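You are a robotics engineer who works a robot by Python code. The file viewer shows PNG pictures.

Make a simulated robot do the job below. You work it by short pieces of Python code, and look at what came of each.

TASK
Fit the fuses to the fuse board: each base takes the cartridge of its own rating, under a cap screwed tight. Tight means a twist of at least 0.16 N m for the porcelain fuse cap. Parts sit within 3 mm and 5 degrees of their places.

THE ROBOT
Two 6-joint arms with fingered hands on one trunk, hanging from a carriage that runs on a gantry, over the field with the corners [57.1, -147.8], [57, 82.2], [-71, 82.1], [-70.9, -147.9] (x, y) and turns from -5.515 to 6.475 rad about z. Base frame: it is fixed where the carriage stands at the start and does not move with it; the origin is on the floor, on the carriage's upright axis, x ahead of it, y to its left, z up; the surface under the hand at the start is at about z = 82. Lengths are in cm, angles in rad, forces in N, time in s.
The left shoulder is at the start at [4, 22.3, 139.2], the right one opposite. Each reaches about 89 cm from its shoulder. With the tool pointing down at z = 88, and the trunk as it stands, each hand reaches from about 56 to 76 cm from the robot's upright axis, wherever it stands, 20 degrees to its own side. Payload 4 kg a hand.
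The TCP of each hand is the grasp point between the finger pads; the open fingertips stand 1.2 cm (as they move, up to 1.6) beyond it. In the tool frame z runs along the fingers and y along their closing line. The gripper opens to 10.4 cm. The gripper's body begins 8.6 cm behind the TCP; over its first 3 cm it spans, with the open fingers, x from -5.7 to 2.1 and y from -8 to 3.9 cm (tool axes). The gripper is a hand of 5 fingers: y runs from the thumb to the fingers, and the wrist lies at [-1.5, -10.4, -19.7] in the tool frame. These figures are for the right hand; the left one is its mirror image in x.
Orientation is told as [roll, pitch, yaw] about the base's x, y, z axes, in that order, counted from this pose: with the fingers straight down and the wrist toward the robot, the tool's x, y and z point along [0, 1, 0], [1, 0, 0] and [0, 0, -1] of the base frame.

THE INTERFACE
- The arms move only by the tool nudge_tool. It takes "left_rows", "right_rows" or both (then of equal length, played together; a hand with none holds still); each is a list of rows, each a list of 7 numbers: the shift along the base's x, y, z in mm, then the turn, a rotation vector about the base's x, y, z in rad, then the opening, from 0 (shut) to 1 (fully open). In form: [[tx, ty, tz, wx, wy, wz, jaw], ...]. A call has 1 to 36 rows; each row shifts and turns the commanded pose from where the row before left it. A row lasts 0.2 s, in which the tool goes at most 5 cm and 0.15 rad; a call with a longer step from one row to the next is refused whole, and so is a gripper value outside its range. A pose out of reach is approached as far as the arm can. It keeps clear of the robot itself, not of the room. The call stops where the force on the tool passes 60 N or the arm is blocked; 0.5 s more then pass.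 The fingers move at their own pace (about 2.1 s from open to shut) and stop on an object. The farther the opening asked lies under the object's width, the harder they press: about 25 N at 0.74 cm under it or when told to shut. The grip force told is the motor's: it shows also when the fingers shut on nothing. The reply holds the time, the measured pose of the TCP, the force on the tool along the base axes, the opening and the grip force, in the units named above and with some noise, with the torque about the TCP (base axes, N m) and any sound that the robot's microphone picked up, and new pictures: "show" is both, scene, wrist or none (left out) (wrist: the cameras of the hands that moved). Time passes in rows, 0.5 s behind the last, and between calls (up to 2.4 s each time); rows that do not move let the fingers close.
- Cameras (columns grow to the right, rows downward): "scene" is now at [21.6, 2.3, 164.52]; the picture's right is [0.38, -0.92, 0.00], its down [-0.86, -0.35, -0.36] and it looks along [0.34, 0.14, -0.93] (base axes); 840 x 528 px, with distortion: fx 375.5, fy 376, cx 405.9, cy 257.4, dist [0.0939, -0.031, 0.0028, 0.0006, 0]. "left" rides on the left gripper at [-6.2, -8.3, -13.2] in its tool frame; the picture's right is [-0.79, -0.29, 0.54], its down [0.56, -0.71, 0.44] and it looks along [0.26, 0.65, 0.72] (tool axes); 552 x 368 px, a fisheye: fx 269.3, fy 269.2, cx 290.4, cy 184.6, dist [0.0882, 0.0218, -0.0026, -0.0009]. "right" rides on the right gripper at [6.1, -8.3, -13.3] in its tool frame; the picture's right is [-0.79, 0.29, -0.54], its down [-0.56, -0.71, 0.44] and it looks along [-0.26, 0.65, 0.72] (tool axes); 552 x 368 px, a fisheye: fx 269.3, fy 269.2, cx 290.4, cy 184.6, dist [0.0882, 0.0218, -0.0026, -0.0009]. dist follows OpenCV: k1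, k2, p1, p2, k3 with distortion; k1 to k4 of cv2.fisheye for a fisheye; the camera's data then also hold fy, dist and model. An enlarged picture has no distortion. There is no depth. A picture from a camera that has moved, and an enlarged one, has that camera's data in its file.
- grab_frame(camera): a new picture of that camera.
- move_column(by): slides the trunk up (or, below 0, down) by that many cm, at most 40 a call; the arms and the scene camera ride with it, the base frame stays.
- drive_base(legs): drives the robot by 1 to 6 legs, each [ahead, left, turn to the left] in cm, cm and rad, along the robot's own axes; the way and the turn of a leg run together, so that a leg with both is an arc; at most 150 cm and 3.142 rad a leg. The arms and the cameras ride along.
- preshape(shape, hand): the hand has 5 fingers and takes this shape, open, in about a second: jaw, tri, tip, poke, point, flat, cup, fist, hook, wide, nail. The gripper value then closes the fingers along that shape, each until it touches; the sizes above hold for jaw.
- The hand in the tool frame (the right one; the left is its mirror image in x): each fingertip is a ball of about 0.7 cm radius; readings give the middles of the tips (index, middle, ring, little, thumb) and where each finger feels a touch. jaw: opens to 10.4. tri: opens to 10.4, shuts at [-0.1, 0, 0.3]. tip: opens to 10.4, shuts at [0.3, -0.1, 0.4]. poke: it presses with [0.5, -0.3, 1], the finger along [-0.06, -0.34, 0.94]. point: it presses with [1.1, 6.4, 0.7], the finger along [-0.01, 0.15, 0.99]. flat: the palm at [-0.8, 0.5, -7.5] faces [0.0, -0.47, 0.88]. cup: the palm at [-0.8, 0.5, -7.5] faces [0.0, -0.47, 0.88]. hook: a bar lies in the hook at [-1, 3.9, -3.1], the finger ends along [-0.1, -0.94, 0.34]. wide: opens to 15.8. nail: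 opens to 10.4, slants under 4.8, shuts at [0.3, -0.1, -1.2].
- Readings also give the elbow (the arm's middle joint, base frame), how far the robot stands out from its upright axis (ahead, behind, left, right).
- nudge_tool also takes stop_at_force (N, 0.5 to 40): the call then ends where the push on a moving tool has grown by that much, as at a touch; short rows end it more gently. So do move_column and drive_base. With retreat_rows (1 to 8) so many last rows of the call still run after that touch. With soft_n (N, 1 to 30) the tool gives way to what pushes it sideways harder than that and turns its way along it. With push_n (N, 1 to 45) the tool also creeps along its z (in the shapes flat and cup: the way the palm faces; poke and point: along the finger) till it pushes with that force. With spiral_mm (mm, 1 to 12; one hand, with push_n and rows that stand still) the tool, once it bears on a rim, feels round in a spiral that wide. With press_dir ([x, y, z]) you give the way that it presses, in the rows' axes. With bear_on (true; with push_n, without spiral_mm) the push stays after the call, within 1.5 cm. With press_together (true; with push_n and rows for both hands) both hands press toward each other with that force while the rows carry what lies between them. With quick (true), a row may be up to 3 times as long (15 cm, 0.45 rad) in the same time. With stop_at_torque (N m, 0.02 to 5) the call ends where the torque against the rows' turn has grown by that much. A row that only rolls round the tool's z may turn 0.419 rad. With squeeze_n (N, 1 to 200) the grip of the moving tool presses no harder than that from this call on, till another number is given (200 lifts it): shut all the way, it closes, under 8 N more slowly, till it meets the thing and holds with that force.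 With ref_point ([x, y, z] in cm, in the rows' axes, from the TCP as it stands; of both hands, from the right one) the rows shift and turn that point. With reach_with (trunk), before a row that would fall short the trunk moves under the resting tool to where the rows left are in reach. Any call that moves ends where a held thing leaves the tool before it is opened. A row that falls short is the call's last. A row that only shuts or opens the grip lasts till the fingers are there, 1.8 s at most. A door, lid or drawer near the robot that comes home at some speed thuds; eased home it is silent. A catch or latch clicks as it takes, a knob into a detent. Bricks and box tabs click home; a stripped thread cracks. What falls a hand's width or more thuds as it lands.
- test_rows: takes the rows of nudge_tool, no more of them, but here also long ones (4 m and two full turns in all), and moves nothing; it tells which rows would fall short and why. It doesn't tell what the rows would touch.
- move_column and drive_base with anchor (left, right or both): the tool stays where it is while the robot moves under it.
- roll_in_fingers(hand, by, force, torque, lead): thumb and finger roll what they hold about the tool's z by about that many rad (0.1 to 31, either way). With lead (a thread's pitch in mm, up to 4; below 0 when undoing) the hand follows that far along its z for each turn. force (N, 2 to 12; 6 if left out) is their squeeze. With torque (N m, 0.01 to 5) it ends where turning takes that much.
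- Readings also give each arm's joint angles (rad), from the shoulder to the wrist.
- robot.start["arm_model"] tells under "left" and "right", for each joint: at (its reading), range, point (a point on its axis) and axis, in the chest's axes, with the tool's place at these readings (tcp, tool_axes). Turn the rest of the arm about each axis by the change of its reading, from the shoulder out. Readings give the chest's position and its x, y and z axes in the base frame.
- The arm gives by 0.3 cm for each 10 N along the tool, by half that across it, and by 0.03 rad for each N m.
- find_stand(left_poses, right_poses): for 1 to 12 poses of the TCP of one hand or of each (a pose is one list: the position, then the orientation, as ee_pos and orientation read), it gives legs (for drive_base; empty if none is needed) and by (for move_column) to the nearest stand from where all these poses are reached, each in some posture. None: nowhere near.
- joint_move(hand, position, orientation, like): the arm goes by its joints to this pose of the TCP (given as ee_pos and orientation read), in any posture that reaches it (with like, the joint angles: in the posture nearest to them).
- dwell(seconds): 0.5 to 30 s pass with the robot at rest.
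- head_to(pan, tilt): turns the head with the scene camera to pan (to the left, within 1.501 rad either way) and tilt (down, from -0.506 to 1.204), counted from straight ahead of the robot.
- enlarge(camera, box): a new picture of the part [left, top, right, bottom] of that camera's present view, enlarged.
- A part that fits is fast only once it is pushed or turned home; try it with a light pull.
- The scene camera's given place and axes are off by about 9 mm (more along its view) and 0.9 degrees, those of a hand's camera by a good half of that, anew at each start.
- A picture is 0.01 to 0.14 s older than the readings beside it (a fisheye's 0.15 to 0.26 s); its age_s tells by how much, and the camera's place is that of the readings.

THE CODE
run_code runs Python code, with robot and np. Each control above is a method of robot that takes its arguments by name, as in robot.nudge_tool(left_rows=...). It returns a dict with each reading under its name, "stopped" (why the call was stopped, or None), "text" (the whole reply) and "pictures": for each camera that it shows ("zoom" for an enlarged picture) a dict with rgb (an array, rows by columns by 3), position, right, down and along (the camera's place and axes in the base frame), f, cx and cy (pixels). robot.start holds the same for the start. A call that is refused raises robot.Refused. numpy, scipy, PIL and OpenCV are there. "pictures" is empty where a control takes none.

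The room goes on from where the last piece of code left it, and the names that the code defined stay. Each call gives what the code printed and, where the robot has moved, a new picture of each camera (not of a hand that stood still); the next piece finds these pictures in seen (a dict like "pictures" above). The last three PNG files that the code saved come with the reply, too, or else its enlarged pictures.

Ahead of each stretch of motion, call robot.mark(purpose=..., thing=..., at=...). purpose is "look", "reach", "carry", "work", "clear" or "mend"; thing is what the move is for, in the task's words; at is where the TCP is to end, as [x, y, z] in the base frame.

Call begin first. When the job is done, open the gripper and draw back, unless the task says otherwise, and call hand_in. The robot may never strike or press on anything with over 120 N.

Request:
begin()

```text
The code runs in /workdir/runs/start0.
clock: 0.0
left_ee_pos: [59.34, 42.54, 108.34]
left_orientation: [0.001, 0.0, -0.001]
left_wrist_force: [-0.6, 1.2, -0.2]
left_wrist_torque: [-0.01, 0.02, 0.01]
left_grip_width: 10.34
left_grasp_force: 0.1
left_shape: jaw
left_fingertips: [[-1.11, 5.83, 0.39], [0.95, 5.95, 0.35], [3.05, 5.92, 0.03], [5.48, 5.44, -1.82], [-0.01, -5.87, 0.18]]
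left_joint angles: [0.489, 0.463, 0.0, 1.663, 0.457, -1.496, 0.042]
left_elbow: [21.08, 37.3, 113.52]
right_ee_pos: [46.46, -30.79, 108.32]
right_orientation: [-0.001, 0.001, 0.001]
right_wrist_force: [-0.1, -0.6, 0.7]
right_wrist_torque: [0.0, -0.03, 0.0]
right_grip_width: 10.37
right_grasp_force: 0.0
right_shape: jaw
right_fingertips: [[1.08, 5.81, 0.26], [-1.06, 5.87, 0.43], [-3.06, 5.86, 0.01], [-5.5, 5.46, -1.75], [-0.02, -5.86, 0.17]]
right_joint angles: [-0.845, 2.271, 0.0, 2.232, 0.106, -0.611, 2.183]
right_elbow: [22.4, -48.6, 151.49]
trunk travel left (down, up): [-72.5, 7.5]
robot x, y, heading: [0.22, -0.38, -0.003]
stands out: [66.8, 9.4, 48.7, 56.8]
chest position: [0.03, 0.06, 139.08]
chest axes: [[1.0, 0.0, 0.0], [0.0, 1.0, 0.0], [0.0, 0.0, 1.0]]
head pan, tilt: [0.391, 1.201]
at 0 s; pictures: scene, right, left
```

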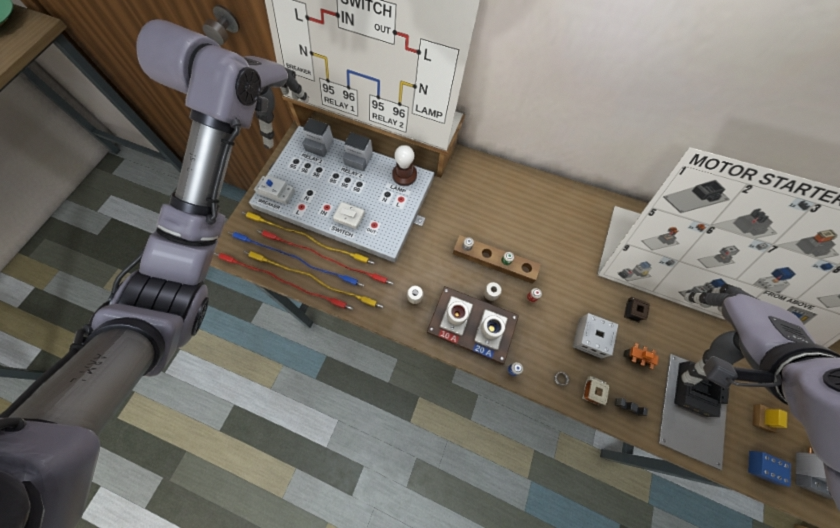

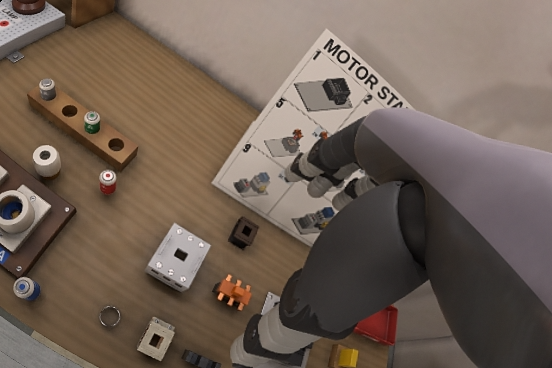

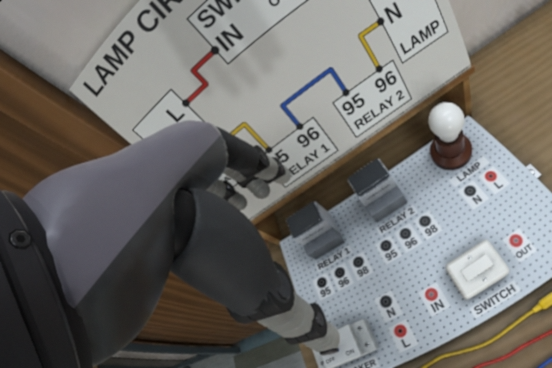

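```python
from PIL import Image
import cv2
def save(p,name): Image.fromarray(p['rgb']).save(name)
print(robot.start.keys())
print({k:v for k,v in robot.start['pictures']['scene'].items() if k!='rgb'})
print(robot.start['arm_model'])
Z={}
r=robot.enlarge(camera='scene',box=[390,220,570,390]); Z['a']=r['pictures']['zoom']; print(r['text']); print({k:v for k,v in Z['a'].items() if k!='rgb'}, Z['a']['rgb'].shape)
r=robot.enlarge(camera='scene',box=[420,280,540,385]); Z['b']=r['pictures']['zoom']
r=robot.enlarge(camera='right',box=[0,60,170,320]); Z['c']=r['pictures']['zoom']
```

```text
dict_keys(['stopped', 'text', 'clock', 'left_ee_pos', 'left_orientation', 'left_wrist_force', 'left_wrist_torque', 'left_grip_width', 'left_grasp_force', 'left_shape', 'left_fingertips', 'left_joint angles', 'left_elbow', 'right_ee_pos', 'right_orientation', 'right_wrist_force', 'right_wrist_torque', 'right_grip_width', 'right_grasp_force', 'right_shape', 'right_fingertips', 'right_joint angles', 'right_elbow', 'trunk travel left (down, up)', 'robot x, y, heading', 'stands out', 'chest position', 'chest axes', 'head pan, tilt', 'pictures', 'arm_model'])
{'position': array([ 21.6 ,   2.3 , 164.52]), 'right': array([ 0.3806, -0.9247,  0.    ]), 'down': array([-0.8619, -0.3547, -0.3624]), 'along': array([ 0.3351,  0.1379, -0.932 ]), 'f': 375.5, 'cx': 405.9, 'cy': 257.4, 'fy': 376.0, 'dist': array([ 0.0939, -0.031 ,  0.0028,  0.0006,  0.    ]), 'model': 'radial', 'age_s': 0.047}
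{'left': {'at': [0.48834, 0.46199, 0.0, 1.66295, 0.45745, -1.49592, 0.04119], 'range': [[-1.15192, 2.96706], [-0.40143, 2.56563], [0.0, 0.0], [0.03491, 2.51327], [-2.86234, 2.86234], [-2.00713, 2.00713], [-3.00197, 3.00197]], 'point': [[4.0, 15.24, 0.0], [4.0, 22.3, 0.0], [8.34, 26.9, -8.16], [21.12, 37.64, -25.78], [30.95, 38.58, -22.7], [48.81, 43.97, -11.2], [52.12, 43.97, -15.59]], 'axis': [[0.0, -1.0, 0.0], [0.8831, 0.0, 0.4691], [0.0, 0.0, 0.0], [0.2091, -0.8951, -0.3937], [-0.8407, 0.0411, -0.54], [-0.0329, -0.9992, -0.0247], [-0.6019, 0.0001, 0.7986]], 'slides': [False, False, False, False, False, False, False], 'tcp': [59.25, 42.47, -30.93], 'tool_axes': [[0.0, 1.0, -0.0001], [1.0, 0.0, 0.0001], [0.0001, -0.0001, -1.0]]}, 'right': {'at': [-0.84526, 2.26998, 0.0, 2.23175, 0.10612, -0.61139, 2.18428], 'range': [[-1.15192, 2.96706], [-0.40143, 2.56563], [0.0, 0.0], [0.03491, 2.51327], [-2.86234, 2.86234], [-2.00713, 2.00713], [-3.00197, 3.00197]], 'point': [[4.0, -15.23, 0.0], [4.0, -22.3, 0.0], [8.97, -30.2, 4.41], [22.58, -48.64, 12.43], [27.22, -45.82, 3.63], [36.1, -32.35, -11.2], [39.41, -32.35, -15.59]], 'axis': [[0.0, -1.0, 0.0], [-0.6636, 0.0, 0.7481], [0.0, 0.0, 0.0], [0.5726, 0.6435, 0.5079], [0.2283, 0.4698, -0.8527], [0.6528, 0.5759, 0.4921], [0.6016, 0.0007, -0.7988]], 'slides': [False, False, False, False, False, False, False], 'tcp': [46.53, -30.84, -30.92], 'tool_axes': [[-0.0006, 1.0, 0.0004], [1.0, 0.0006, -0.0003], [-0.0003, 0.0004, -1.0]]}}
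3.13 times; it has an f, cx and cy of its own
{'position': array([ 21.6 ,   2.3 , 164.52]), 'right': array([ 0.3806, -0.9247,  0.    ]), 'down': array([-0.8619, -0.3547, -0.3624]), 'along': array([ 0.3351,  0.1379, -0.932 ]), 'f': 1175.6, 'cx': 192.3, 'cy': 116.8, 'age_s': 0.047} (526, 840, 3)
at 0 s; pictures: 002_zoom.png, 003_zoom.png, 004_zoom.png
```

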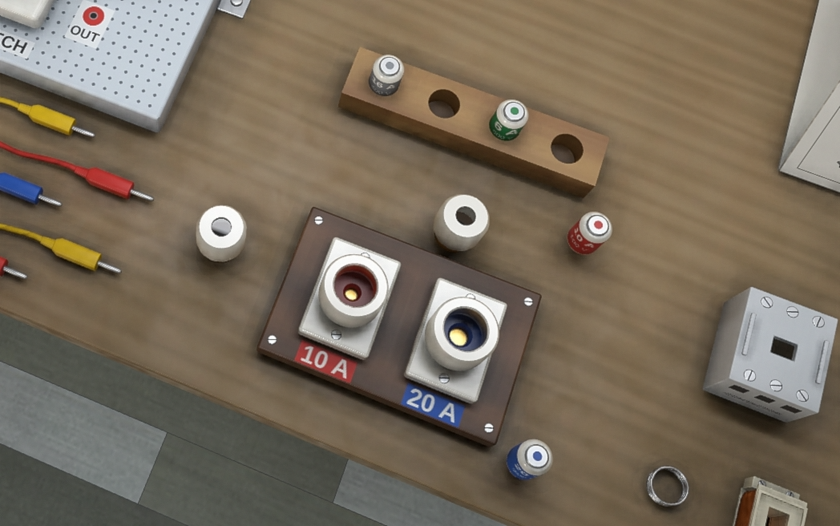

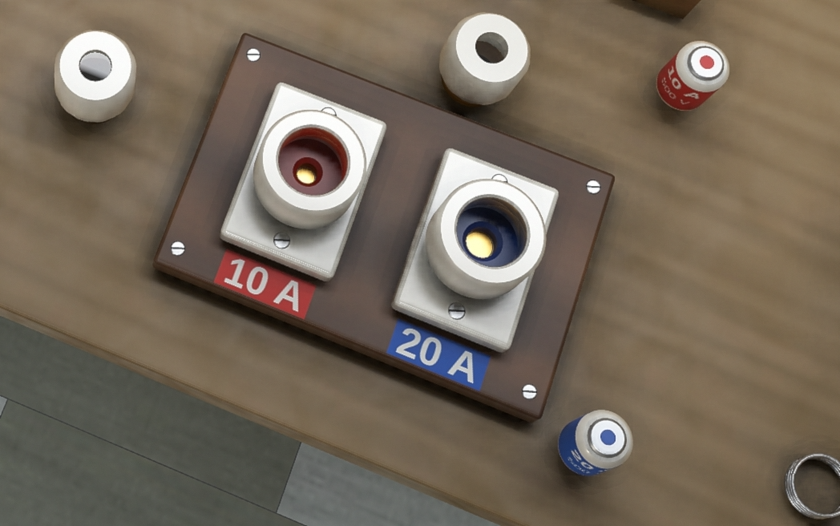

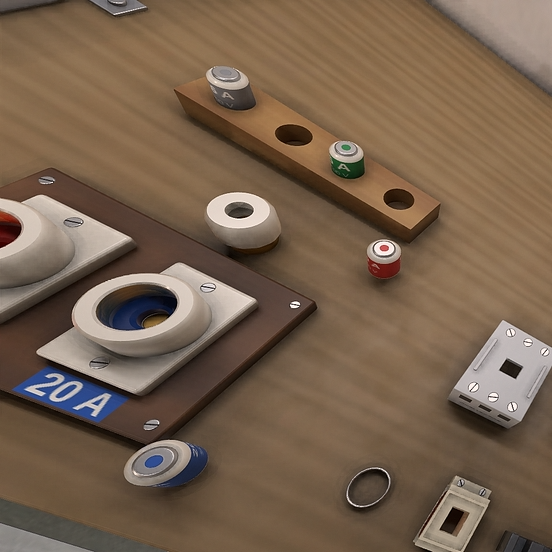

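```python
def ez(cam,box,name):
    r=robot.enlarge(camera=cam,box=box); Z[name]=r['pictures']['zoom']; print(name,r['text'],Z[name]['rgb'].shape,{k:v for k,v in Z[name].items() if k in('f','cx','cy')}); return Z[name]
ez('scene',[465,250,555,310],'s1')
ez('scene',[395,275,485,335],'s2')
ez('scene',[460,310,560,385],'s3')
```

```text
s1 8.81 times; it has an f, cx and cy of its own (526, 840, 3) {'f': 3307.7, 'cx': -486.4, 'cy': 65.7}
s2 8.82 times; it has an f, cx and cy of its own (526, 840, 3) {'f': 3312.1, 'cx': 120.9, 'cy': -153.7}
s3 7.10 times; it has an f, cx and cy of its own (526, 840, 3) {'f': 2665.3, 'cx': -306.8, 'cy': -365.1}
at 0 s; pictures: 005_zoom.png, 006_zoom.png, 007_zoom.png
```

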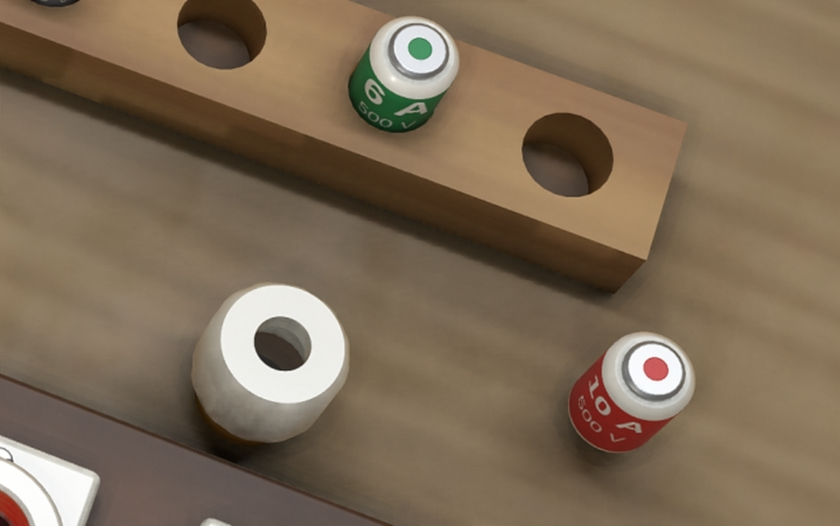

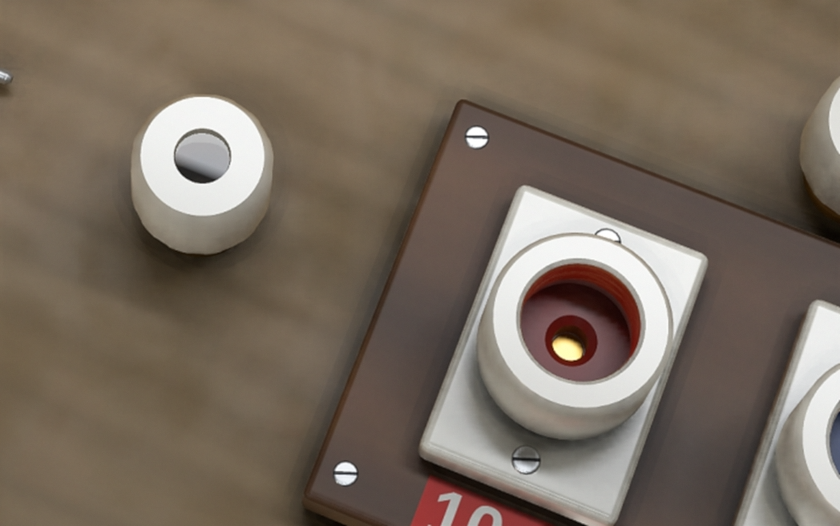

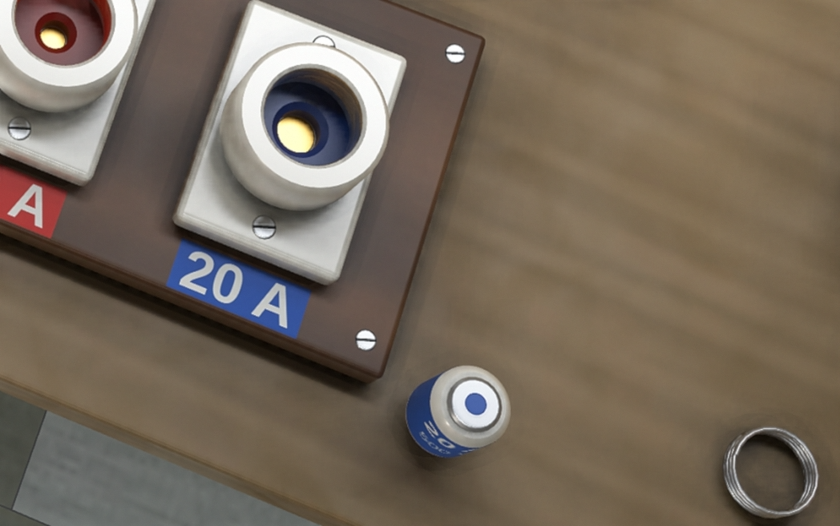

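```python
ez('right',[25,130,125,205],'r1')
ez('right',[0,170,80,310],'r2')
ez('left',[400,100,552,368],'l1')
print({k:v for k,v in Z['r1'].items() if k!='rgb'})
```

```text
r1 3.31 times; it has an f, cx and cy of its own (552, 552, 3) {'f': 890.2, 'cx': 1153.9, 'cy': 350.5}
r2 2.68 times; it has an f, cx and cy of its own (552, 552, 3) {'f': 720.4, 'cx': 1181.7, 'cy': 53.8}
l1 1.43 times; it has an f, cx and cy of its own (552, 552, 3) {'f': 383.9, 'cx': -85.7, 'cy': 160.0}
{'position': array([ 38.27, -24.66, 121.65]), 'right': array([ 0.2892, -0.7884,  0.543 ]), 'down': array([-0.7052, -0.5591, -0.436 ]), 'along': array([ 0.6473, -0.2568, -0.7177]), 'f': 890.2, 'cx': 1153.9, 'cy': 350.5, 'age_s': 0.231}
at 0 s; pictures: 008_zoom.png, 009_zoom.png, 010_zoom.png
```

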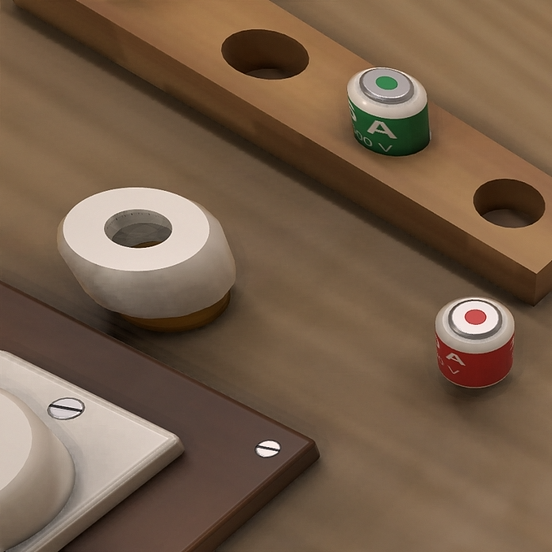

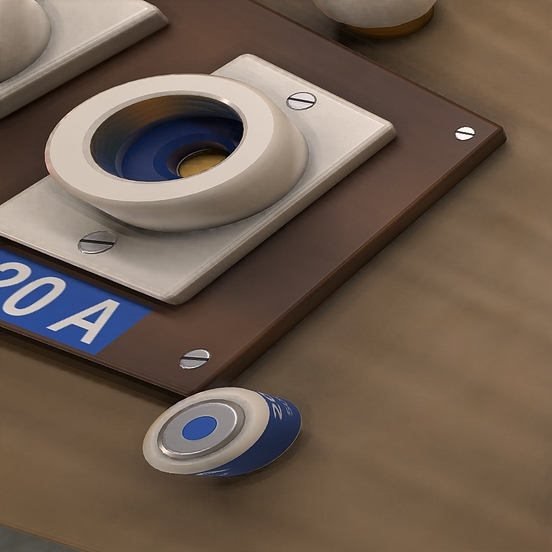

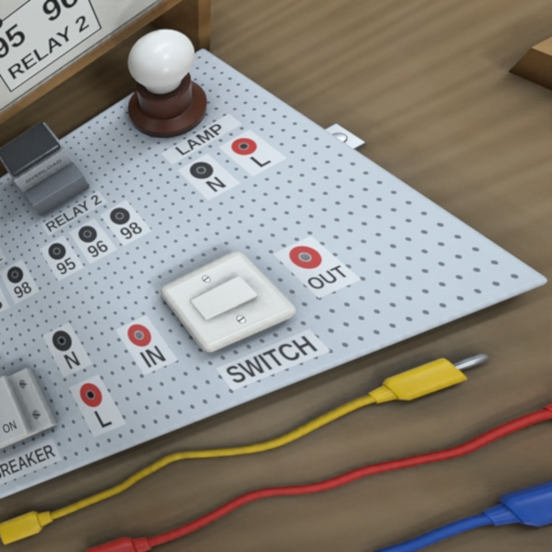

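```python
def ray(p,u,v):
    if p.get('model')=='radial':
        K=np.array([[p['f'],0,p['cx']],[0,p['fy'],p['cy']],[0,0,1]]); x,y=cv2.undistortPoints(np.array([[[u,v]]],float),K,p['dist'])[0,0]
    elif p.get('model') is not None:
        K=np.array([[p['f'],0,p['cx']],[0,p['fy'],p['cy']],[0,0,1]]); x,y=cv2.fisheye.undistortPoints(np.array([[[u,v]]],float),K,p['dist'])[0,0]
    else: x,y=(u-p['cx'])/p['f'],(v-p['cy'])/p['f']
    d=p['right']*x+p['down']*y+p['along']; return np.array(p['position'],float),d/np.linalg.norm(d)
def tri(obs):
    A=np.zeros((3,3));b=np.zeros(3);R=[]
    for n,u,v in obs:
        o,d=ray(Z[n],u,v);M=np.eye(3)-np.outer(d,d);A+=M;b+=M@o;R.append((o,M))
    X=np.linalg.solve(A,b); return X,[round(float(np.linalg.norm(M@(X-o))),2) for o,M in R]
def onz(n,u,v,z):
    o,d=ray(Z[n],u,v); return o+d*(z-o[2])/d[2]
OBS={
'red':[('s1',656,369),('r1',475.5,317)],
'green':[('s1',420,48.5),('r1',386,82.5)],
'capB':[('s1',283,343),('r1',137,229)],
'blue':[('s3',475.5,404),('r2',198,428)],
'base20':[('s3',313,118.5),('r2',166,137)],
'scrFR':[('s3',455.5,54),('r2',464.5,133.5),('r1',268,449)],
'scrNR':[('s3',365.5,340),('r2',195,359)],
'scr20n':[('s3',264,227),('r2',97,242)],
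'scrFL':[('s2',476.5,137.5),('c',46,180)],
'grey':[('a',389.5,66),('c',226,74)],
}
np.set_printoptions(precision=2,suppress=True)
for k,o in OBS.items(): print(k,*tri(o))
```

```text
red [ 51.38 -14.23  89.87] [0.17, 0.17]
green [56.97 -6.78 89.82] [0.25, 0.25]
capB [49.06 -6.12 88.8 ] [0.17, 0.17]
blue [ 36.01 -14.68  89.69] [0.12, 0.12]
base20 [41.57 -8.29 89.89] [0.02, 0.02]
scrFR [ 45.88 -12.1   86.46] [0.06, 0.03, 0.03]
scrNR [ 37.16 -12.08  86.21] [0.09, 0.09]
scr20n [38.82 -8.3  87.22] [0.03, 0.03]
scrFL [46.05  2.89 85.67] [0.11, 0.11]
grey [57.11  2.17 89.31] [0.26, 0.26]
at 0 s; pictures: none, as the robot has not moved
```

```python
from scipy.spatial.transform import Rotation as Rot
from scipy.optimize import least_squares
AM=robot.start['arm_model']
R0=np.array([[0,1,0],[1,0,0],[0,0,-1]],float).T
def Rof(o): return Rot.from_euler('xyz',o).as_matrix()@R0
def fk(h,q,allp=False):
    m=AM[h]; R=np.eye(3); t=np.zeros(3); pts=[]
    for i in range(7):
        p=np.array(m['point'][i]); pts.append(R@p+t)
        a=np.array(m['axis'][i])
        if np.linalg.norm(a)<0.5: continue
        Ri=Rot.from_rotvec(a/np.linalg.norm(a)*(q[i]-m['at'][i])).as_matrix()
        t=t+R@(p-Ri@p); R=R@Ri
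    P=R@np.array(m['tcp'])+t; Rt=R@np.array(m['tool_axes']).T
    return (P,Rt,pts) if allp else (P,Rt)
idx=[0,1,3,4,5,6]
def ik(h,P,Rt,q0):
    rg=np.array(AM[h]['range'])[idx]
    def f(x):
        q=np.zeros(7);q[idx]=x;p,R=fk(h,q)
        return np.r_[p-P,30*Rot.from_matrix(R@Rt.T).as_rotvec()]
    x0=np.clip(np.array(q0)[idx],rg[:,0]+1e-4,rg[:,1]-1e-4)
    s=least_squares(f,x0,bounds=(rg[:,0],rg[:,1]),max_nfev=40)
    q=np.zeros(7);q[idx]=s.x
    return q,np.linalg.norm(s.fun),np.min(np.minimum(s.x-rg[:,0],rg[:,1]-s.x))
qs=np.array(robot.start['right_joint angles'])
for n,(u,v,z,im) in dict(red=(656,369,87,'s1'),blue=(475.5,404,87,'s3'),capB=(283,343,86,'s1'),capA=(202.5,156,86,'s2'),b10=(580,320,87,'s2'),b20=(313,118.5,87,'s3')).items(): print(n,onz(im,u,v,z))
P=dict(red=[51.5,-14,87],blue=[36,-14.5,87],capB=[49.5,-6,86],capA=[43,10.5,86],b10=[41.7,-1,89],b20=[41.7,-8,89])
print(robot.find_stand(right_poses=[p+[0,0,0] for p in P.values()])['text'])
def path_ik(h,q,Pa,ya,Pb,yb,n=6):
    mm=9;e=0
    for s in np.linspace(0,1,n+1)[1:]:
        q,er,m=ik(h,Pa+(Pb-Pa)*s,Rof([0,0,ya+(yb-ya)*s]),q); mm=min(mm,m); e=max(e,er)
    return q,e,mm
ch=np.array(robot.start['chest position']); p0=np.array(robot.start['right_ee_pos'])-ch
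for dx in (0,-10,-20):
  for dz in (0,-10,-20):
    out=[]
    for k,p in P.items():
        q,e,m=path_ik('right',qs,p0,0,np.array(p)-ch-[dx,0,dz],0)
        out.append(f"{k}:{e:.1f}/{m:.2f}")
    print(dx,dz,out)
```

```text
red [ 52.72 -14.89  87.  ]
blue [ 36.41 -15.34  87.  ]
capB [50.27 -6.42 86.  ]
capA [43.05  8.96 86.  ]
b10 [42.45 -0.93 87.  ]
b20 [42.36 -8.69 87.  ]
legs: [[-7.5, 22.5, 0.0], [0.0, 0.0, 0.262]]
by: 0.0
0 0 ['red:18.0/0.00', 'blue:15.7/0.00', 'capB:23.2/0.00', 'capA:33.9/0.00', 'b10:23.2/0.00', 'b20:18.2/0.00']
0 -10 ['red:12.7/0.00', 'blue:8.3/0.00', 'capB:18.4/0.00', 'capA:29.9/0.00', 'b10:19.1/0.00', 'b20:13.4/0.00']
0 -20 ['red:10.3/0.00', 'blue:5.5/0.00', 'capB:16.0/0.00', 'capA:27.7/0.00', 'b10:17.1/0.00', 'b20:11.4/0.00']
-10 0 ['red:22.1/0.00', 'blue:16.3/0.00', 'capB:26.9/0.00', 'capA:36.6/0.00', 'b10:25.9/0.00', 'b20:20.7/0.00']
-10 -10 ['red:17.7/0.00', 'blue:10.2/0.00', 'capB:22.8/0.00', 'capA:33.1/0.00', 'b10:22.4/0.00', 'b20:16.8/0.00']
-10 -20 ['red:15.1/0.00', 'blue:7.8/0.00', 'capB:20.2/0.00', 'capA:30.8/0.00', 'b10:20.3/0.00', 'b20:14.7/0.00']
-20 0 ['red:27.8/0.00', 'blue:19.3/0.00', 'capB:32.0/0.00', 'capA:40.6/0.00', 'b10:30.1/0.00', 'b20:25.1/0.00']
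-20 -10 ['red:23.8/0.00', 'blue:14.4/0.00', 'capB:28.3/0.00', 'capA:37.4/0.00', 'b10:26.8/0.00', 'b20:21.5/0.00']
-20 -20 ['red:21.1/0.00', 'blue:11.9/0.00', 'capB:25.7/0.00', 'capA:35.0/0.00', 'b10:24.7/0.00', 'b20:19.3/0.00']
at 0 s; pictures: scene
```

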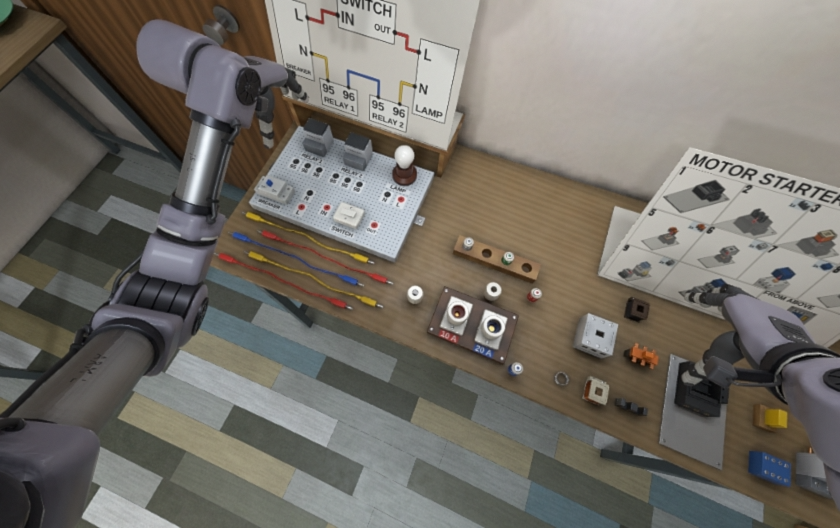

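```python
import time
rng=np.random.default_rng(0)
def allik(h,P,Rt,n=25):
    rg=np.array(AM[h]['range']); S=[]
    for i in range(n):
        q,e,m=ik(h,P,Rt,rng.uniform(rg[:,0],rg[:,1]))
        if e<0.05 and not any(np.abs(q-s).max()<0.05 for s,_ in S): S.append((q,m))
    return S
t=time.time()
for h,pp in (('right',[46.46,-30.79,108.32]),('right',[42,-25,89]),('right',[50,-25,89]),('right',[60,-25,89]),('right',[60,-10,89]),('right',[60,-20,99]),('left',[60,20,89])):
    print(h,pp)
    for q,m in allik(h,np.array(pp)-ch,Rof([0,0,0])): print('   ',q,round(m,2),fk(h,q,True)[2][3]+ch)
print(time.time()-t)
```

```text
right [46.46, -30.79, 108.32]
    [ 0.17  0.8   0.    2.07 -2.44  1.47 -2.79] 0.22 [ 11.15 -46.96 116.02]
    [-0.84  2.26  0.    2.24  0.11 -0.62  2.17] 0.27 [ 22.4  -48.72 151.52]
    [ 0.17  0.23  0.    2.26  0.21 -1.77  0.15] 0.24 [ 12.73 -29.96 106.55]
right [42, -25, 89]
    [-0.17  0.4   0.    1.92 -2.83  1.08 -2.99] 0.02 [  1.51 -35.78 107.4 ]
    [-0.18 -0.08  0.    1.98 -0.06 -1.15 -0.03] 0.32 [  0.98 -19.49 104.78]
right [50, -25, 89]
    [ 0.05 -0.06  0.    1.74 -0.06 -1.15 -0.01] 0.34 [  8.83 -20.1  104.93]
right [60, -25, 89]
    [ 0.34 -0.05  0.    1.35 -0.05 -1.05  0.01] 0.36 [ 18.49 -20.68 107.74]
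right [60, -10, 89]
    [ 0.36 -0.36  0.    1.22 -0.43 -0.96  0.15] 0.04 [ 18.22 -10.06 110.03]
right [60, -20, 99]
    [ 0.4  -0.19  0.    1.58 -0.19 -1.33 -0.  ] 0.21 [ 20.05 -15.77 109.16]
left [60, 20, 89]
    [ 0.34 -0.16  0.    1.33 -0.18 -1.04  0.04] 0.24 [ 18.35  16.87 108.13]
12.680501937866211
at 0 s; pictures: none, as the robot has not moved
```

```python
def yawrange(h,P,q0,marg=0.08):
    q1,e,m=ik(h,P,Rof([0,0,0]),q0)
    if e>0.05: return None
    res=[]
    for sg in (-1,1):
        q=q1.copy(); y=0
        while abs(y)<4:
            q2,e,m=ik(h,P,Rof([0,0,y+sg*0.15]),q)
            if e>0.05 or m<marg or np.abs(q2-q).max()>0.6: break
            q=q2;y+=sg*0.15
        res.append(round(y,2))
    return res
qn=np.array([0.05,-0.06,0,1.74,-0.06,-1.15,0])
for z in (91,):
  for x in (40,46,52,58):
    print(z,x,[(y,yawrange('right',np.array([x,y,z])-ch,qn)) for y in (-50,-42,-34,-26,-18)])
```

```text
91 40 [(-50, [-2.1, 1.8]), (-42, [-1.95, 1.8]), (-34, [-1.95, 1.8]), (-26, [-0.75, 1.65]), (-18, [0, 0])]
91 46 [(-50, [-2.25, 1.95]), (-42, [-2.1, 1.8]), (-34, [-1.95, 1.8]), (-26, [-1.95, 1.65]), (-18, [0, 1.65])]
91 52 [(-50, [-2.4, 1.2]), (-42, [-2.7, 1.8]), (-34, [-2.25, 1.8]), (-26, [-2.1, 1.8]), (-18, [-0.15, 1.8])]
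91 58 [(-50, [-1.95, 0.75]), (-42, [-2.1, 1.2]), (-34, [-2.1, 1.5]), (-26, [-2.1, 1.8]), (-18, [-0.45, 1.95])]
at 0 s; pictures: none, as the robot has not moved
```

```python
Z['S0']=robot.start['pictures']['scene'];Z['L0']=robot.start['pictures']['left'];Z['R0']=robot.start['pictures']['right']
print('bulb',tri([('S0',404,155),('L0',446,119)]))
print('OUT',tri([('S0',374,225),('L0',516,241)]))
print('sheet L dot',tri([('S0',419,52),('L0',399,-10)]),'N',tri([('S0',414.5,86),('L0',381,21)]))
print('motor sheet top',tri([('S0',689,148),('R0',326,29)]),'bottom',tri([('S0',600,273),('R0',212,184)]))
ql=np.array(robot.start['left_joint angles'])
P=dict(red=[52.5,-14.9,86],blue=[36.4,-15.3,86],capB=[50.2,-6.4,85],capA=[43,9,85],b10=[42.4,-1,90],b20=[42.4,-8.7,90])
for sh in ([-7,-38,0],[-6,-36,0]):
    print(sh,[(k,yawrange('left',np.array(p)-ch-sh,ql),yawrange('left',np.array(p)+[0,0,9]-ch-sh,ql)) for k,p in P.items()])
```

```text
bulb (array([71.97, 23.41, 91.01]), [0.32, 0.32])
OUT (array([56.09, 24.76, 82.43]), [0.13, 0.13])
sheet L dot (array([ 78.52,  22.89, 109.5 ]), [2.45, 2.45]) N (array([ 79.4 ,  24.21, 104.1 ]), [0.28, 0.28])
motor sheet top (array([ 77.76, -25.69, 109.33]), [0.53, 0.53]) bottom (array([ 61.55, -25.7 ,  86.5 ]), [0.65, 0.65])
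[-7, -38, 0] [('red', [-1.5, 1.65], [-1.95, 2.1]), ('blue', [-1.8, 0.6], [-1.5, 0.15]), ('capB', [-1.35, 1.95], [-1.95, 2.4]), ('capA', [-1.2, 2.4], [-1.95, 2.25]), ('b10', [-1.8, 2.25], [-1.5, 1.65]), ('b20', [-1.8, 2.1], [-1.5, 1.65])]
[-6, -36, 0] [('red', [-1.5, 1.65], [-2.1, 2.25]), ('blue', [-1.8, 0.3], [-1.5, 0]), ('capB', [-1.5, 1.95], [-2.1, 2.55]), ('capA', [-1.5, 2.55], [-1.65, 2.1]), ('b10', [-1.8, 2.1], [-1.5, 1.65]), ('b20', [-1.8, 2.1], [-1.5, 1.65])]
at 0 s; pictures: none, as the robot has not moved
```

```python
LOG=[]
def show(r,keys=('stopped','clock','left_ee_pos','left_orientation','left_wrist_force','left_wrist_torque','left_grip_width','left_grasp_force')):
    LOG.append(r); print(r['text'])
robot.mark(purpose='reach',thing='10 A cartridge',at=[52.3,4.5,108.3])
r=robot.drive_base(legs=[[-7,-38,0]]); show(r)
```

```text
clock: 2.6
left_ee_pos: [51.82, 4.96, 108.16]
left_orientation: [0.0, -0.001, 0.011]
left_wrist_force: [-0.4, -0.3, -0.5]
left_wrist_torque: [0.03, -0.03, 0.02]
left_grip_width: 10.34
left_grasp_force: 0.1
left_shape: jaw
left_fingertips: [[-1.11, 5.83, 0.39], [0.95, 5.95, 0.35], [3.05, 5.92, 0.03], [5.48, 5.44, -1.82], [-0.01, -5.87, 0.18]]
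left_joint angles: [0.489, 0.463, 0.0, 1.663, 0.457, -1.496, 0.042]
left_elbow: [14.19, -0.18, 113.12]
right_ee_pos: [39.85, -68.51, 108.3]
right_orientation: [0.0, -0.001, 0.009]
right_wrist_force: [-0.2, 0.0, -0.6]
right_wrist_torque: [0.0, 0.01, -0.03]
right_grip_width: 10.37
right_grasp_force: 0.0
right_shape: jaw
right_fingertips: [[1.08, 5.81, 0.26], [-1.06, 5.87, 0.43], [-3.06, 5.86, 0.01], [-5.5, 5.46, -1.75], [-0.02, -5.86, 0.17]]
right_joint angles: [-0.845, 2.269, 0.0, 2.232, 0.106, -0.611, 2.185]
right_elbow: [15.8, -86.49, 151.72]
trunk travel left (down, up): [-72.5, 7.5]
robot x, y, heading: [-6.66, -38.44, 0.005]
stands out: [66.8, 9.4, 48.7, 56.8]
chest position: [-6.91, -37.98, 139.18]
chest axes: [[1.0, 0.0087, 0.0], [-0.0087, 1.0, -0.0001], [0.0, 0.0001, 1.0]]
head pan, tilt: [0.391, 1.201]
at 3 s; pictures: scene, right, left
```

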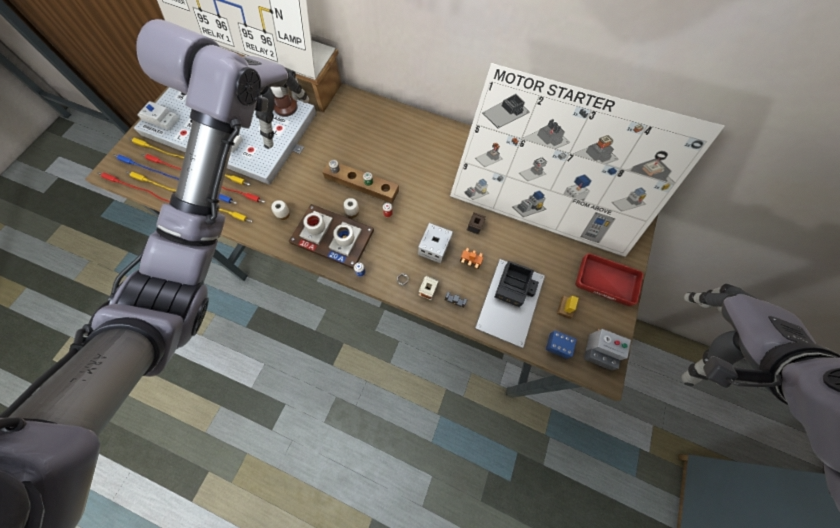

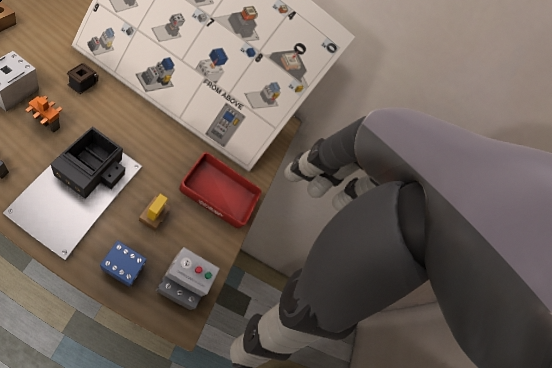

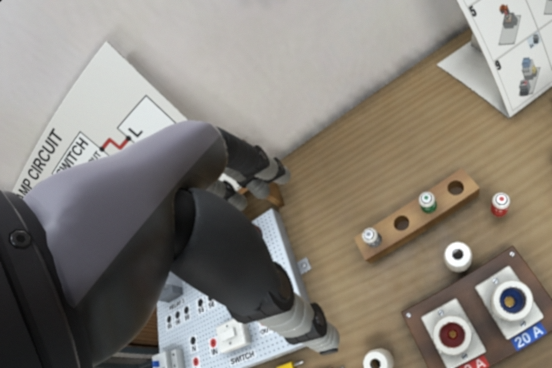

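```python
POSE={}
def cur(): 
    r=LOG[-1]; return np.array(r['left_ee_pos']),np.array(r['left_orientation'])
def ez(cam,box,name):
    r=robot.enlarge(camera=cam,box=box); Z[name]=r['pictures']['zoom']; Z[name]['cam']=cam; print(name,r['text'],Z[name]['rgb'].shape); return Z[name]
Z['L1']=seen['left'];Z['S1']=seen['scene']
ez('left',[415,175,525,285],'l1a')
ez('left',[400,240,552,368],'l1b')
ez('scene',[262,150,412,285],'s1a')
print({k:v for k,v in Z['L1'].items() if k!='rgb'})
```

```text
l1a 3.31 times; it has an f, cx and cy of its own (552, 552, 3)
l1b 2.00 times; it has an f, cx and cy of its own (552, 552, 3)
s1a 3.92 times; it has an f, cx and cy of its own (526, 840, 3)
{'position': array([ 43.78,  -1.36, 121.58]), 'right': array([-0.28, -0.79, -0.54]), 'down': array([-0.71,  0.55, -0.44]), 'along': array([ 0.64,  0.26, -0.72]), 'f': 269.3, 'cx': 290.4, 'cy': 184.6, 'fy': 269.2, 'dist': array([ 0.09,  0.02, -0.  , -0.  ]), 'model': 'fisheye', 'age_s': 0.167}
at 3 s; pictures: 015_zoom.png, 016_zoom.png, 017_zoom.png
```

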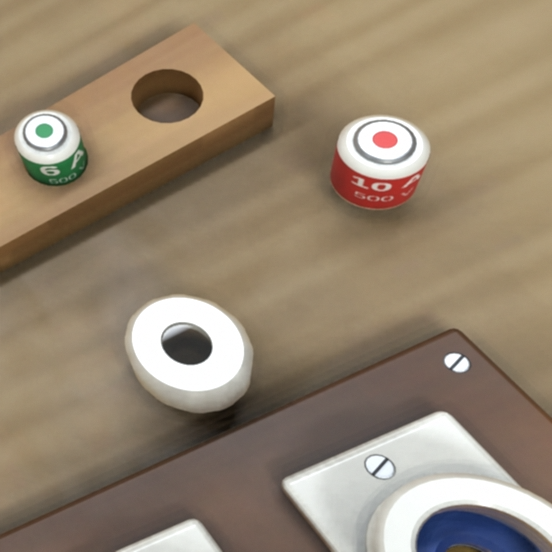

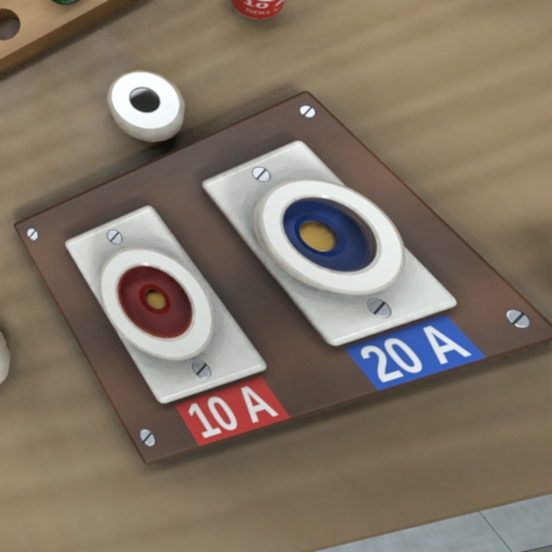

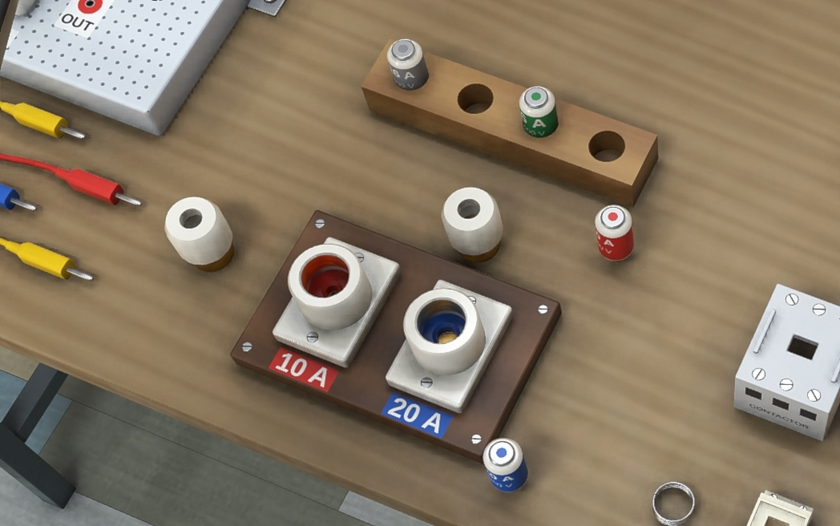

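```python
def add(n,**kw):
    for k,uv in kw.items(): OBS.setdefault(k,[]); OBS[k]=[o for o in OBS[k] if o[0]!=n]+[(n,uv[0],uv[1])]
add('s2',capA=(202.5,156),base10=(580,320),scrNL=(345,474),scr10n=(526,460))
add('l1a',red=(385.5,139.5),green=(44,131),capB=(186.5,343),scrFR=(457,363),scr20f=(380,466.5))
add('l1b',scrFL=(33,234),scrNL=(147.5,438),scrNR=(517.5,318.5),scr10n=(202,370),scr20n=(379.5,308),base10=(156,302),base20=(329,234))
add('s1a',red=(613,216.5),green=(537,96.5),grey=(403.5,49),capB=(468.5,208.5),capA=(190,218.5),blue=(502,452.5),base10=(325,275.5),base20=(441.5,320),scrFL=(320,223.5),scrFR=(543,309.5),scrNL=(247,347),scrNR=(476,439),scr10n=(313,337),scr20n=(427,382.5))
add('r2',scr20f=(301.5,101))
add('L1',grey=(370.5,234))
for n in ('a','b','s1','s2','s3','S0','S1'): Z[n]['cam']='scene'
for n in ('c','r1','r2','R0'): Z[n]['cam']='right'
for n in ('l1','L0','L1'): Z[n]['cam']='left'
def camRp(p): return np.c_[p['right'],p['down'],p['along']],np.array(p['position'],float)
def stkey(p): return (p['cam'],)+tuple(np.round(np.r_[p['position']/0.6,p['right']*60]).astype(int))
def bundle(OBS,verbose=True,extra=None):
    names=[k for k in OBS if len(OBS[k])>=2]
    sts=[];stof={}
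    for k in names:
        for n,u,v in OBS[k]:
            if n in stof: continue
            p=Z[n]
            for i,s in enumerate(sts):
                if s['cam']==p['cam'] and np.linalg.norm(s['position']-p['position'])<0.4 and np.linalg.norm(s['right']-p['right'])<0.01: stof[n]=i;break
            else: sts.append(p); stof[n]=len(sts)-1
    cams=['scene','left','right']; sig={'scene':(0.7,0.012),'left':(0.35,0.007),'right':(0.35,0.007)}
    X0=np.array([tri(OBS[k])[0] for k in names])
    rows=[]
    for j,k in enumerate(names):
        for n,u,v in OBS[k]:
            o,d=ray(Z[n],u,v); R,pp=camRp(Z[n]); dc=R.T@d
            rows.append((j,n,stof[n],cams.index(Z[n]['cam']),dc,max(1.0/Z[n]['f'],0.0008),k))
    pre=[np.linalg.norm(s['position']-Z['S0']['position'])<1 or np.linalg.norm(s['position']-Z['R0']['position'])<1 or np.linalg.norm(s['position']-Z['L0']['position'])<1 for s in sts]
    def unpack(x): return x[:18].reshape(3,6),x[18:21],x[21:21+6*len(sts)].reshape(-1,6),x[21+6*len(sts):].reshape(-1,3)
    def f(x):
        C,od,S,X=unpack(x); res=[]
        RC=[Rot.from_rotvec(c[3:]).as_matrix() for c in C]; RS=[Rot.from_rotvec(s[3:]).as_matrix() for s in S]; Ro=Rot.from_rotvec([0,0,od[2]]).as_matrix()
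        for j,n,si,ci,dc,sg,k in rows:
            R,pp=camRp(Z[n]); pp=pp+R@C[ci,:3]+S[si,:3]; R=RS[si]@R@RC[ci]
            if pre[si]: pp=Ro@pp+[od[0],od[1],0]; R=Ro@R
            w=R.T@(X[j]-pp); w/=np.linalg.norm(w); res.append((w-dc)/sg)
        for i,c in enumerate(cams): res.append(C[i,:3]/sig[c][0]);res.append(C[i,3:]/sig[c][1])
        res.append(od/[0.4,0.4,0.004]); res.append((S/([0.05]*3+[0.0012]*3)).ravel())
        D=dict(zip(names,X))
        if extra: res.append(np.array(extra(D)))
        return np.concatenate(res)
    s=least_squares(f,np.r_[np.zeros(21+6*len(sts)),X0.ravel()],x_scale='jac')
    C,od,S,X=unpack(s.x); cov=np.linalg.inv(s.jac.T@s.jac); sd=unpack(np.sqrt(np.diag(cov)))
    if verbose:
        print('cost',round(2*s.cost,1),'n',len(rows)); 
        with np.printoptions(precision=4): print('C',C,'\nod',od)
        for k,x,e in zip(names,X,sd[3]): print(k,x,e)
        for i,rw in enumerate(rows):
            e=np.linalg.norm(s.fun[3*i:3*i+3])
            if e>2.5: print('big',rw[6],rw[1],round(e,1))
    return dict(zip(names,X)),dict(zip(cams,C))
def extra(D):
    e=[]
    for a,b in (('scrFL','scrFR'),('scrFL','scrNL'),('scrFL','scrNR'),('base10','base20'),('capA','capB'),('red','blue'),('scr10n','scr20n')):
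        if a in D and b in D: e.append((D[a][2]-D[b][2])/0.03)
    return e
PT,CAL=bundle(OBS,extra=extra)
```

```text
cost 21.1 n 53
C [[-0.2313  0.5296  0.4181  0.013  -0.0086  0.002 ]
 [-0.282   0.0276 -0.6029 -0.0008  0.0049  0.0011]
 [-0.0278 -0.0587  0.6114 -0.0014  0.0048  0.0037]] 
od [ 0.1604  0.0478 -0.0002]
red [ 52.96 -13.61  86.91] [0.34 0.31 0.39]
green [58.66 -5.89 87.33] [0.37 0.34 0.4 ]
capB [50.39 -5.15 86.28] [0.34 0.34 0.4 ]
blue [ 36.71 -14.01  86.91] [0.31 0.31 0.39]
base20 [42.55 -7.39 87.42] [0.31 0.32 0.39]
scrFR [ 47.2  -11.3   83.32] [0.33 0.32 0.42]
scrNR [ 37.95 -11.28  83.32] [0.32 0.32 0.41]
scr20n [39.67 -7.38 84.59] [0.32 0.33 0.41]
scrFL [47.2   4.14 83.32] [0.35 0.38 0.41]
grey [58.66  3.3  87.21] [0.38 0.38 0.45]
capA [43.27 10.11 86.28] [0.34 0.4  0.4 ]
base10 [42.57  0.22 87.42] [0.32 0.35 0.39]
scrNL [37.96  4.17 83.32] [0.33 0.37 0.42]
scr10n [39.67  0.24 84.59] [0.33 0.35 0.41]
scr20f [45.51 -7.39 84.54] [0.33 0.33 0.42]
at 3 s; pictures: none, as the robot has not moved
```

```python
add('s3',con20=(296,133)); add('l1b',con20=(317,236),con10=(155,299.5)); add('s2',con10=(569,345))
PT,CAL=bundle(OBS,verbose=False,extra=extra); print(PT['con20'],PT['con10'])
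from scipy.interpolate import CubicSpline, PchipInterpolator
JAW=[1.0]
def plan(wps,jaw=None,n=None,vmax=3.6,wmax=0.12,start=None,ease=True):
    """wps: list of [x,y,z,yaw] (tool upright). Returns rows on one smooth path."""
    p,o=cur() if start is None else start
    W=np.array([np.r_[p,o[2]]]+[np.array(w,float) for w in wps])
    seg=np.maximum(np.linalg.norm(np.diff(W[:,:3],axis=0),axis=1)/vmax,np.abs(np.diff(W[:,3]))/wmax)+1e-6
    T=np.r_[0,np.cumsum(seg)]; sp=PchipInterpolator(T,W) if len(W)>2 else (lambda t: W[0]+(W[1]-W[0])*np.asarray(t)[:,None]/T[-1])
    n=n or max(2,int(np.ceil(T[-1]*1.25))+1)
    j0=JAW[0]; j1=j0 if jaw is None else jaw
    while True:
        u=np.linspace(0,1,n+1); s=(0.5*u+0.5*(0.5-0.5*np.cos(np.pi*u))) if ease else u
        Q=sp(s*T[-1]); D=np.diff(Q,axis=0)
        if np.linalg.norm(D[:,:3],axis=1).max()<4.9 and np.abs(D[:,3]).max()<0.147: break
        n+=1
    rows=[[*(d[:3]*10),0,0,d[3],j1] for d in D]
    return [[float(x) for x in r] for r in rows]
def do(rows,**kw):
    r=robot.nudge_tool(left_rows=rows,**kw); JAW[0]=rows[-1][6]; LOG.append(r)
    print('\n'.join(l for l in r['text'].split('\n') if not l.startswith(('right_','trunk','stands','chest axes','head','robot x','left_elbow','left_shape'))))
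    return r
robot.mark(purpose='reach',thing='10 A cartridge',at=[53,-13.6,92.5])
r=robot.preshape(shape='tri',hand='left'); LOG.append(r); print(r['left_fingertips'],r['left_grip_width'])
rows=plan([[53,-13.6,92.5,0]],jaw=0.42)
print(robot.test_rows(left_rows=rows)['text'])
r=do(rows)
```

```text
[42.59 -7.37 84.93] [42.57  0.25 85.11]
[[-1.11, 5.83, 0.39], [0.95, 5.95, 0.35], [2.63, -0.84, -5.05], [4.24, -0.99, -5.47], [-0.01, -5.87, 0.18]] 10.37
every row is in reach
left fingertips at the last pose, as now bent (base frame): [[58.9, -14.7, 92.3], [59.0, -12.6, 92.2], [52.3, -11.0, 97.7], [52.1, -9.4, 98.2], [47.2, -13.5, 92.4]]
clock: 6.0
left_ee_pos: [53.17, -13.71, 92.72]
left_orientation: [0.0, 0.003, 0.001]
left_wrist_force: [-0.4, -0.7, 0.6]
left_wrist_torque: [0.03, 0.0, 0.03]
left_grip_width: 4.19
left_grasp_force: 0.0
left_fingertips: [[-0.8, 2.87, 0.4], [1.02, 2.93, 0.42], [2.6, -0.68, -5.51], [4.23, -0.96, -6.19], [-0.03, -3.02, 0.29]]
left_joint angles: [0.368, -0.073, 0.0, 1.436, -0.072, -1.161, 0.002]
left joints allow a turn about the tool's z of: [1.745, -1.92]
chest position: [-6.91, -38.02, 139.18]
at 6 s; pictures: scene, left
```

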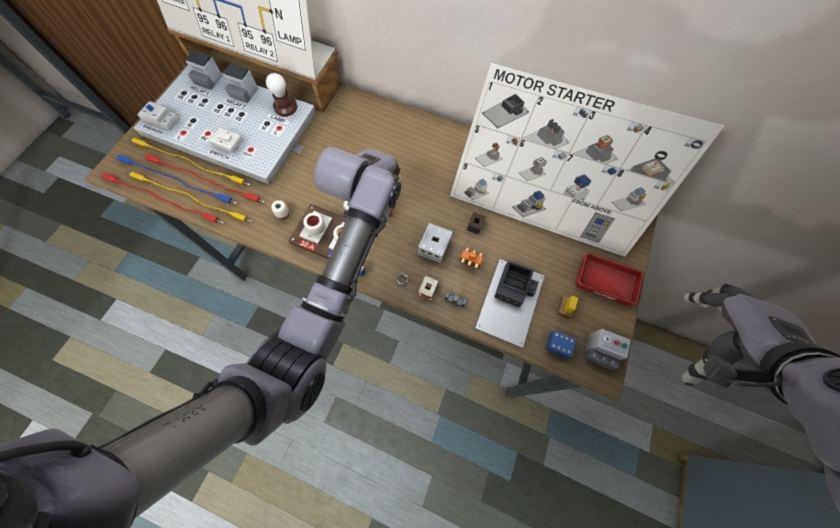

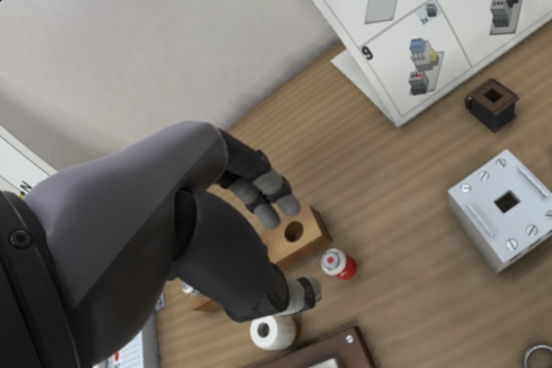

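```python
Z['L2']=seen['left'];Z['L2']['cam']='left'
ez('left',[235,175,375,325],'l2a')
ez('left',[305,230,375,300],'l2b')
ez('left',[240,290,380,368],'l2c')
def corr(p,C=None):
    C=CAL[p['cam']] if C is None else C
    R,pp=camRp(p); return R@Rot.from_rotvec(C[3:]).as_matrix(), pp+R@C[:3]
def proj(p,X,cal=True):
    R,pp=corr(p) if cal else camRp(p); w=(np.atleast_2d(X)-pp)@R
    if p.get('model') is None: return np.c_[p['f']*w[:,0]/w[:,2]+p['cx'],p['f']*w[:,1]/w[:,2]+p['cy']]
    K=np.array([[p['f'],0,p['cx']],[0,p['fy'],p['cy']],[0,0,1]])
    if p['model']=='radial': return cv2.projectPoints(w,np.zeros(3),np.zeros(3),K,p['dist'])[0][:,0]
    return cv2.fisheye.projectPoints(w[:,None,:],np.zeros(3),np.zeros(3),K,p['dist'])[0][:,0]
def tips(r=None):
    r=r or LOG[-1]; return np.array(r['left_ee_pos'])+np.array(r['left_fingertips'])@Rof(r['left_orientation']).T
print(proj(Z['l2a'],tips()),proj(Z['l2a'],tips(),False))
print(proj(Z['l2b'],PT['red']),proj(Z['l2c'],PT['capB']),proj(Z['l2c'],PT['scrFR']))
```

```text
l2a 3.36 times; it has an f, cx and cy of its own (552, 552, 3)
l2b 7.06 times; it has an f, cx and cy of its own (552, 552, 3)
l2c 3.43 times; it has an f, cx and cy of its own (552, 552, 3)
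[[ 239.95   85.81]
 [ 172.52  130.1 ]
 [ -80.6   232.74]
 [-195.43  293.02]
 [ 307.01  366.64]] [[ 231.27   89.71]
 [ 162.    135.23]
 [-109.98  244.28]
 [-230.69  307.33]
 [ 297.54  383.17]]
[[219.49 227.85]] [[110.02 264.08]] [[434.38 307.47]]
at 6 s; pictures: 022_zoom.png, 023_zoom.png, 024_zoom.png
```

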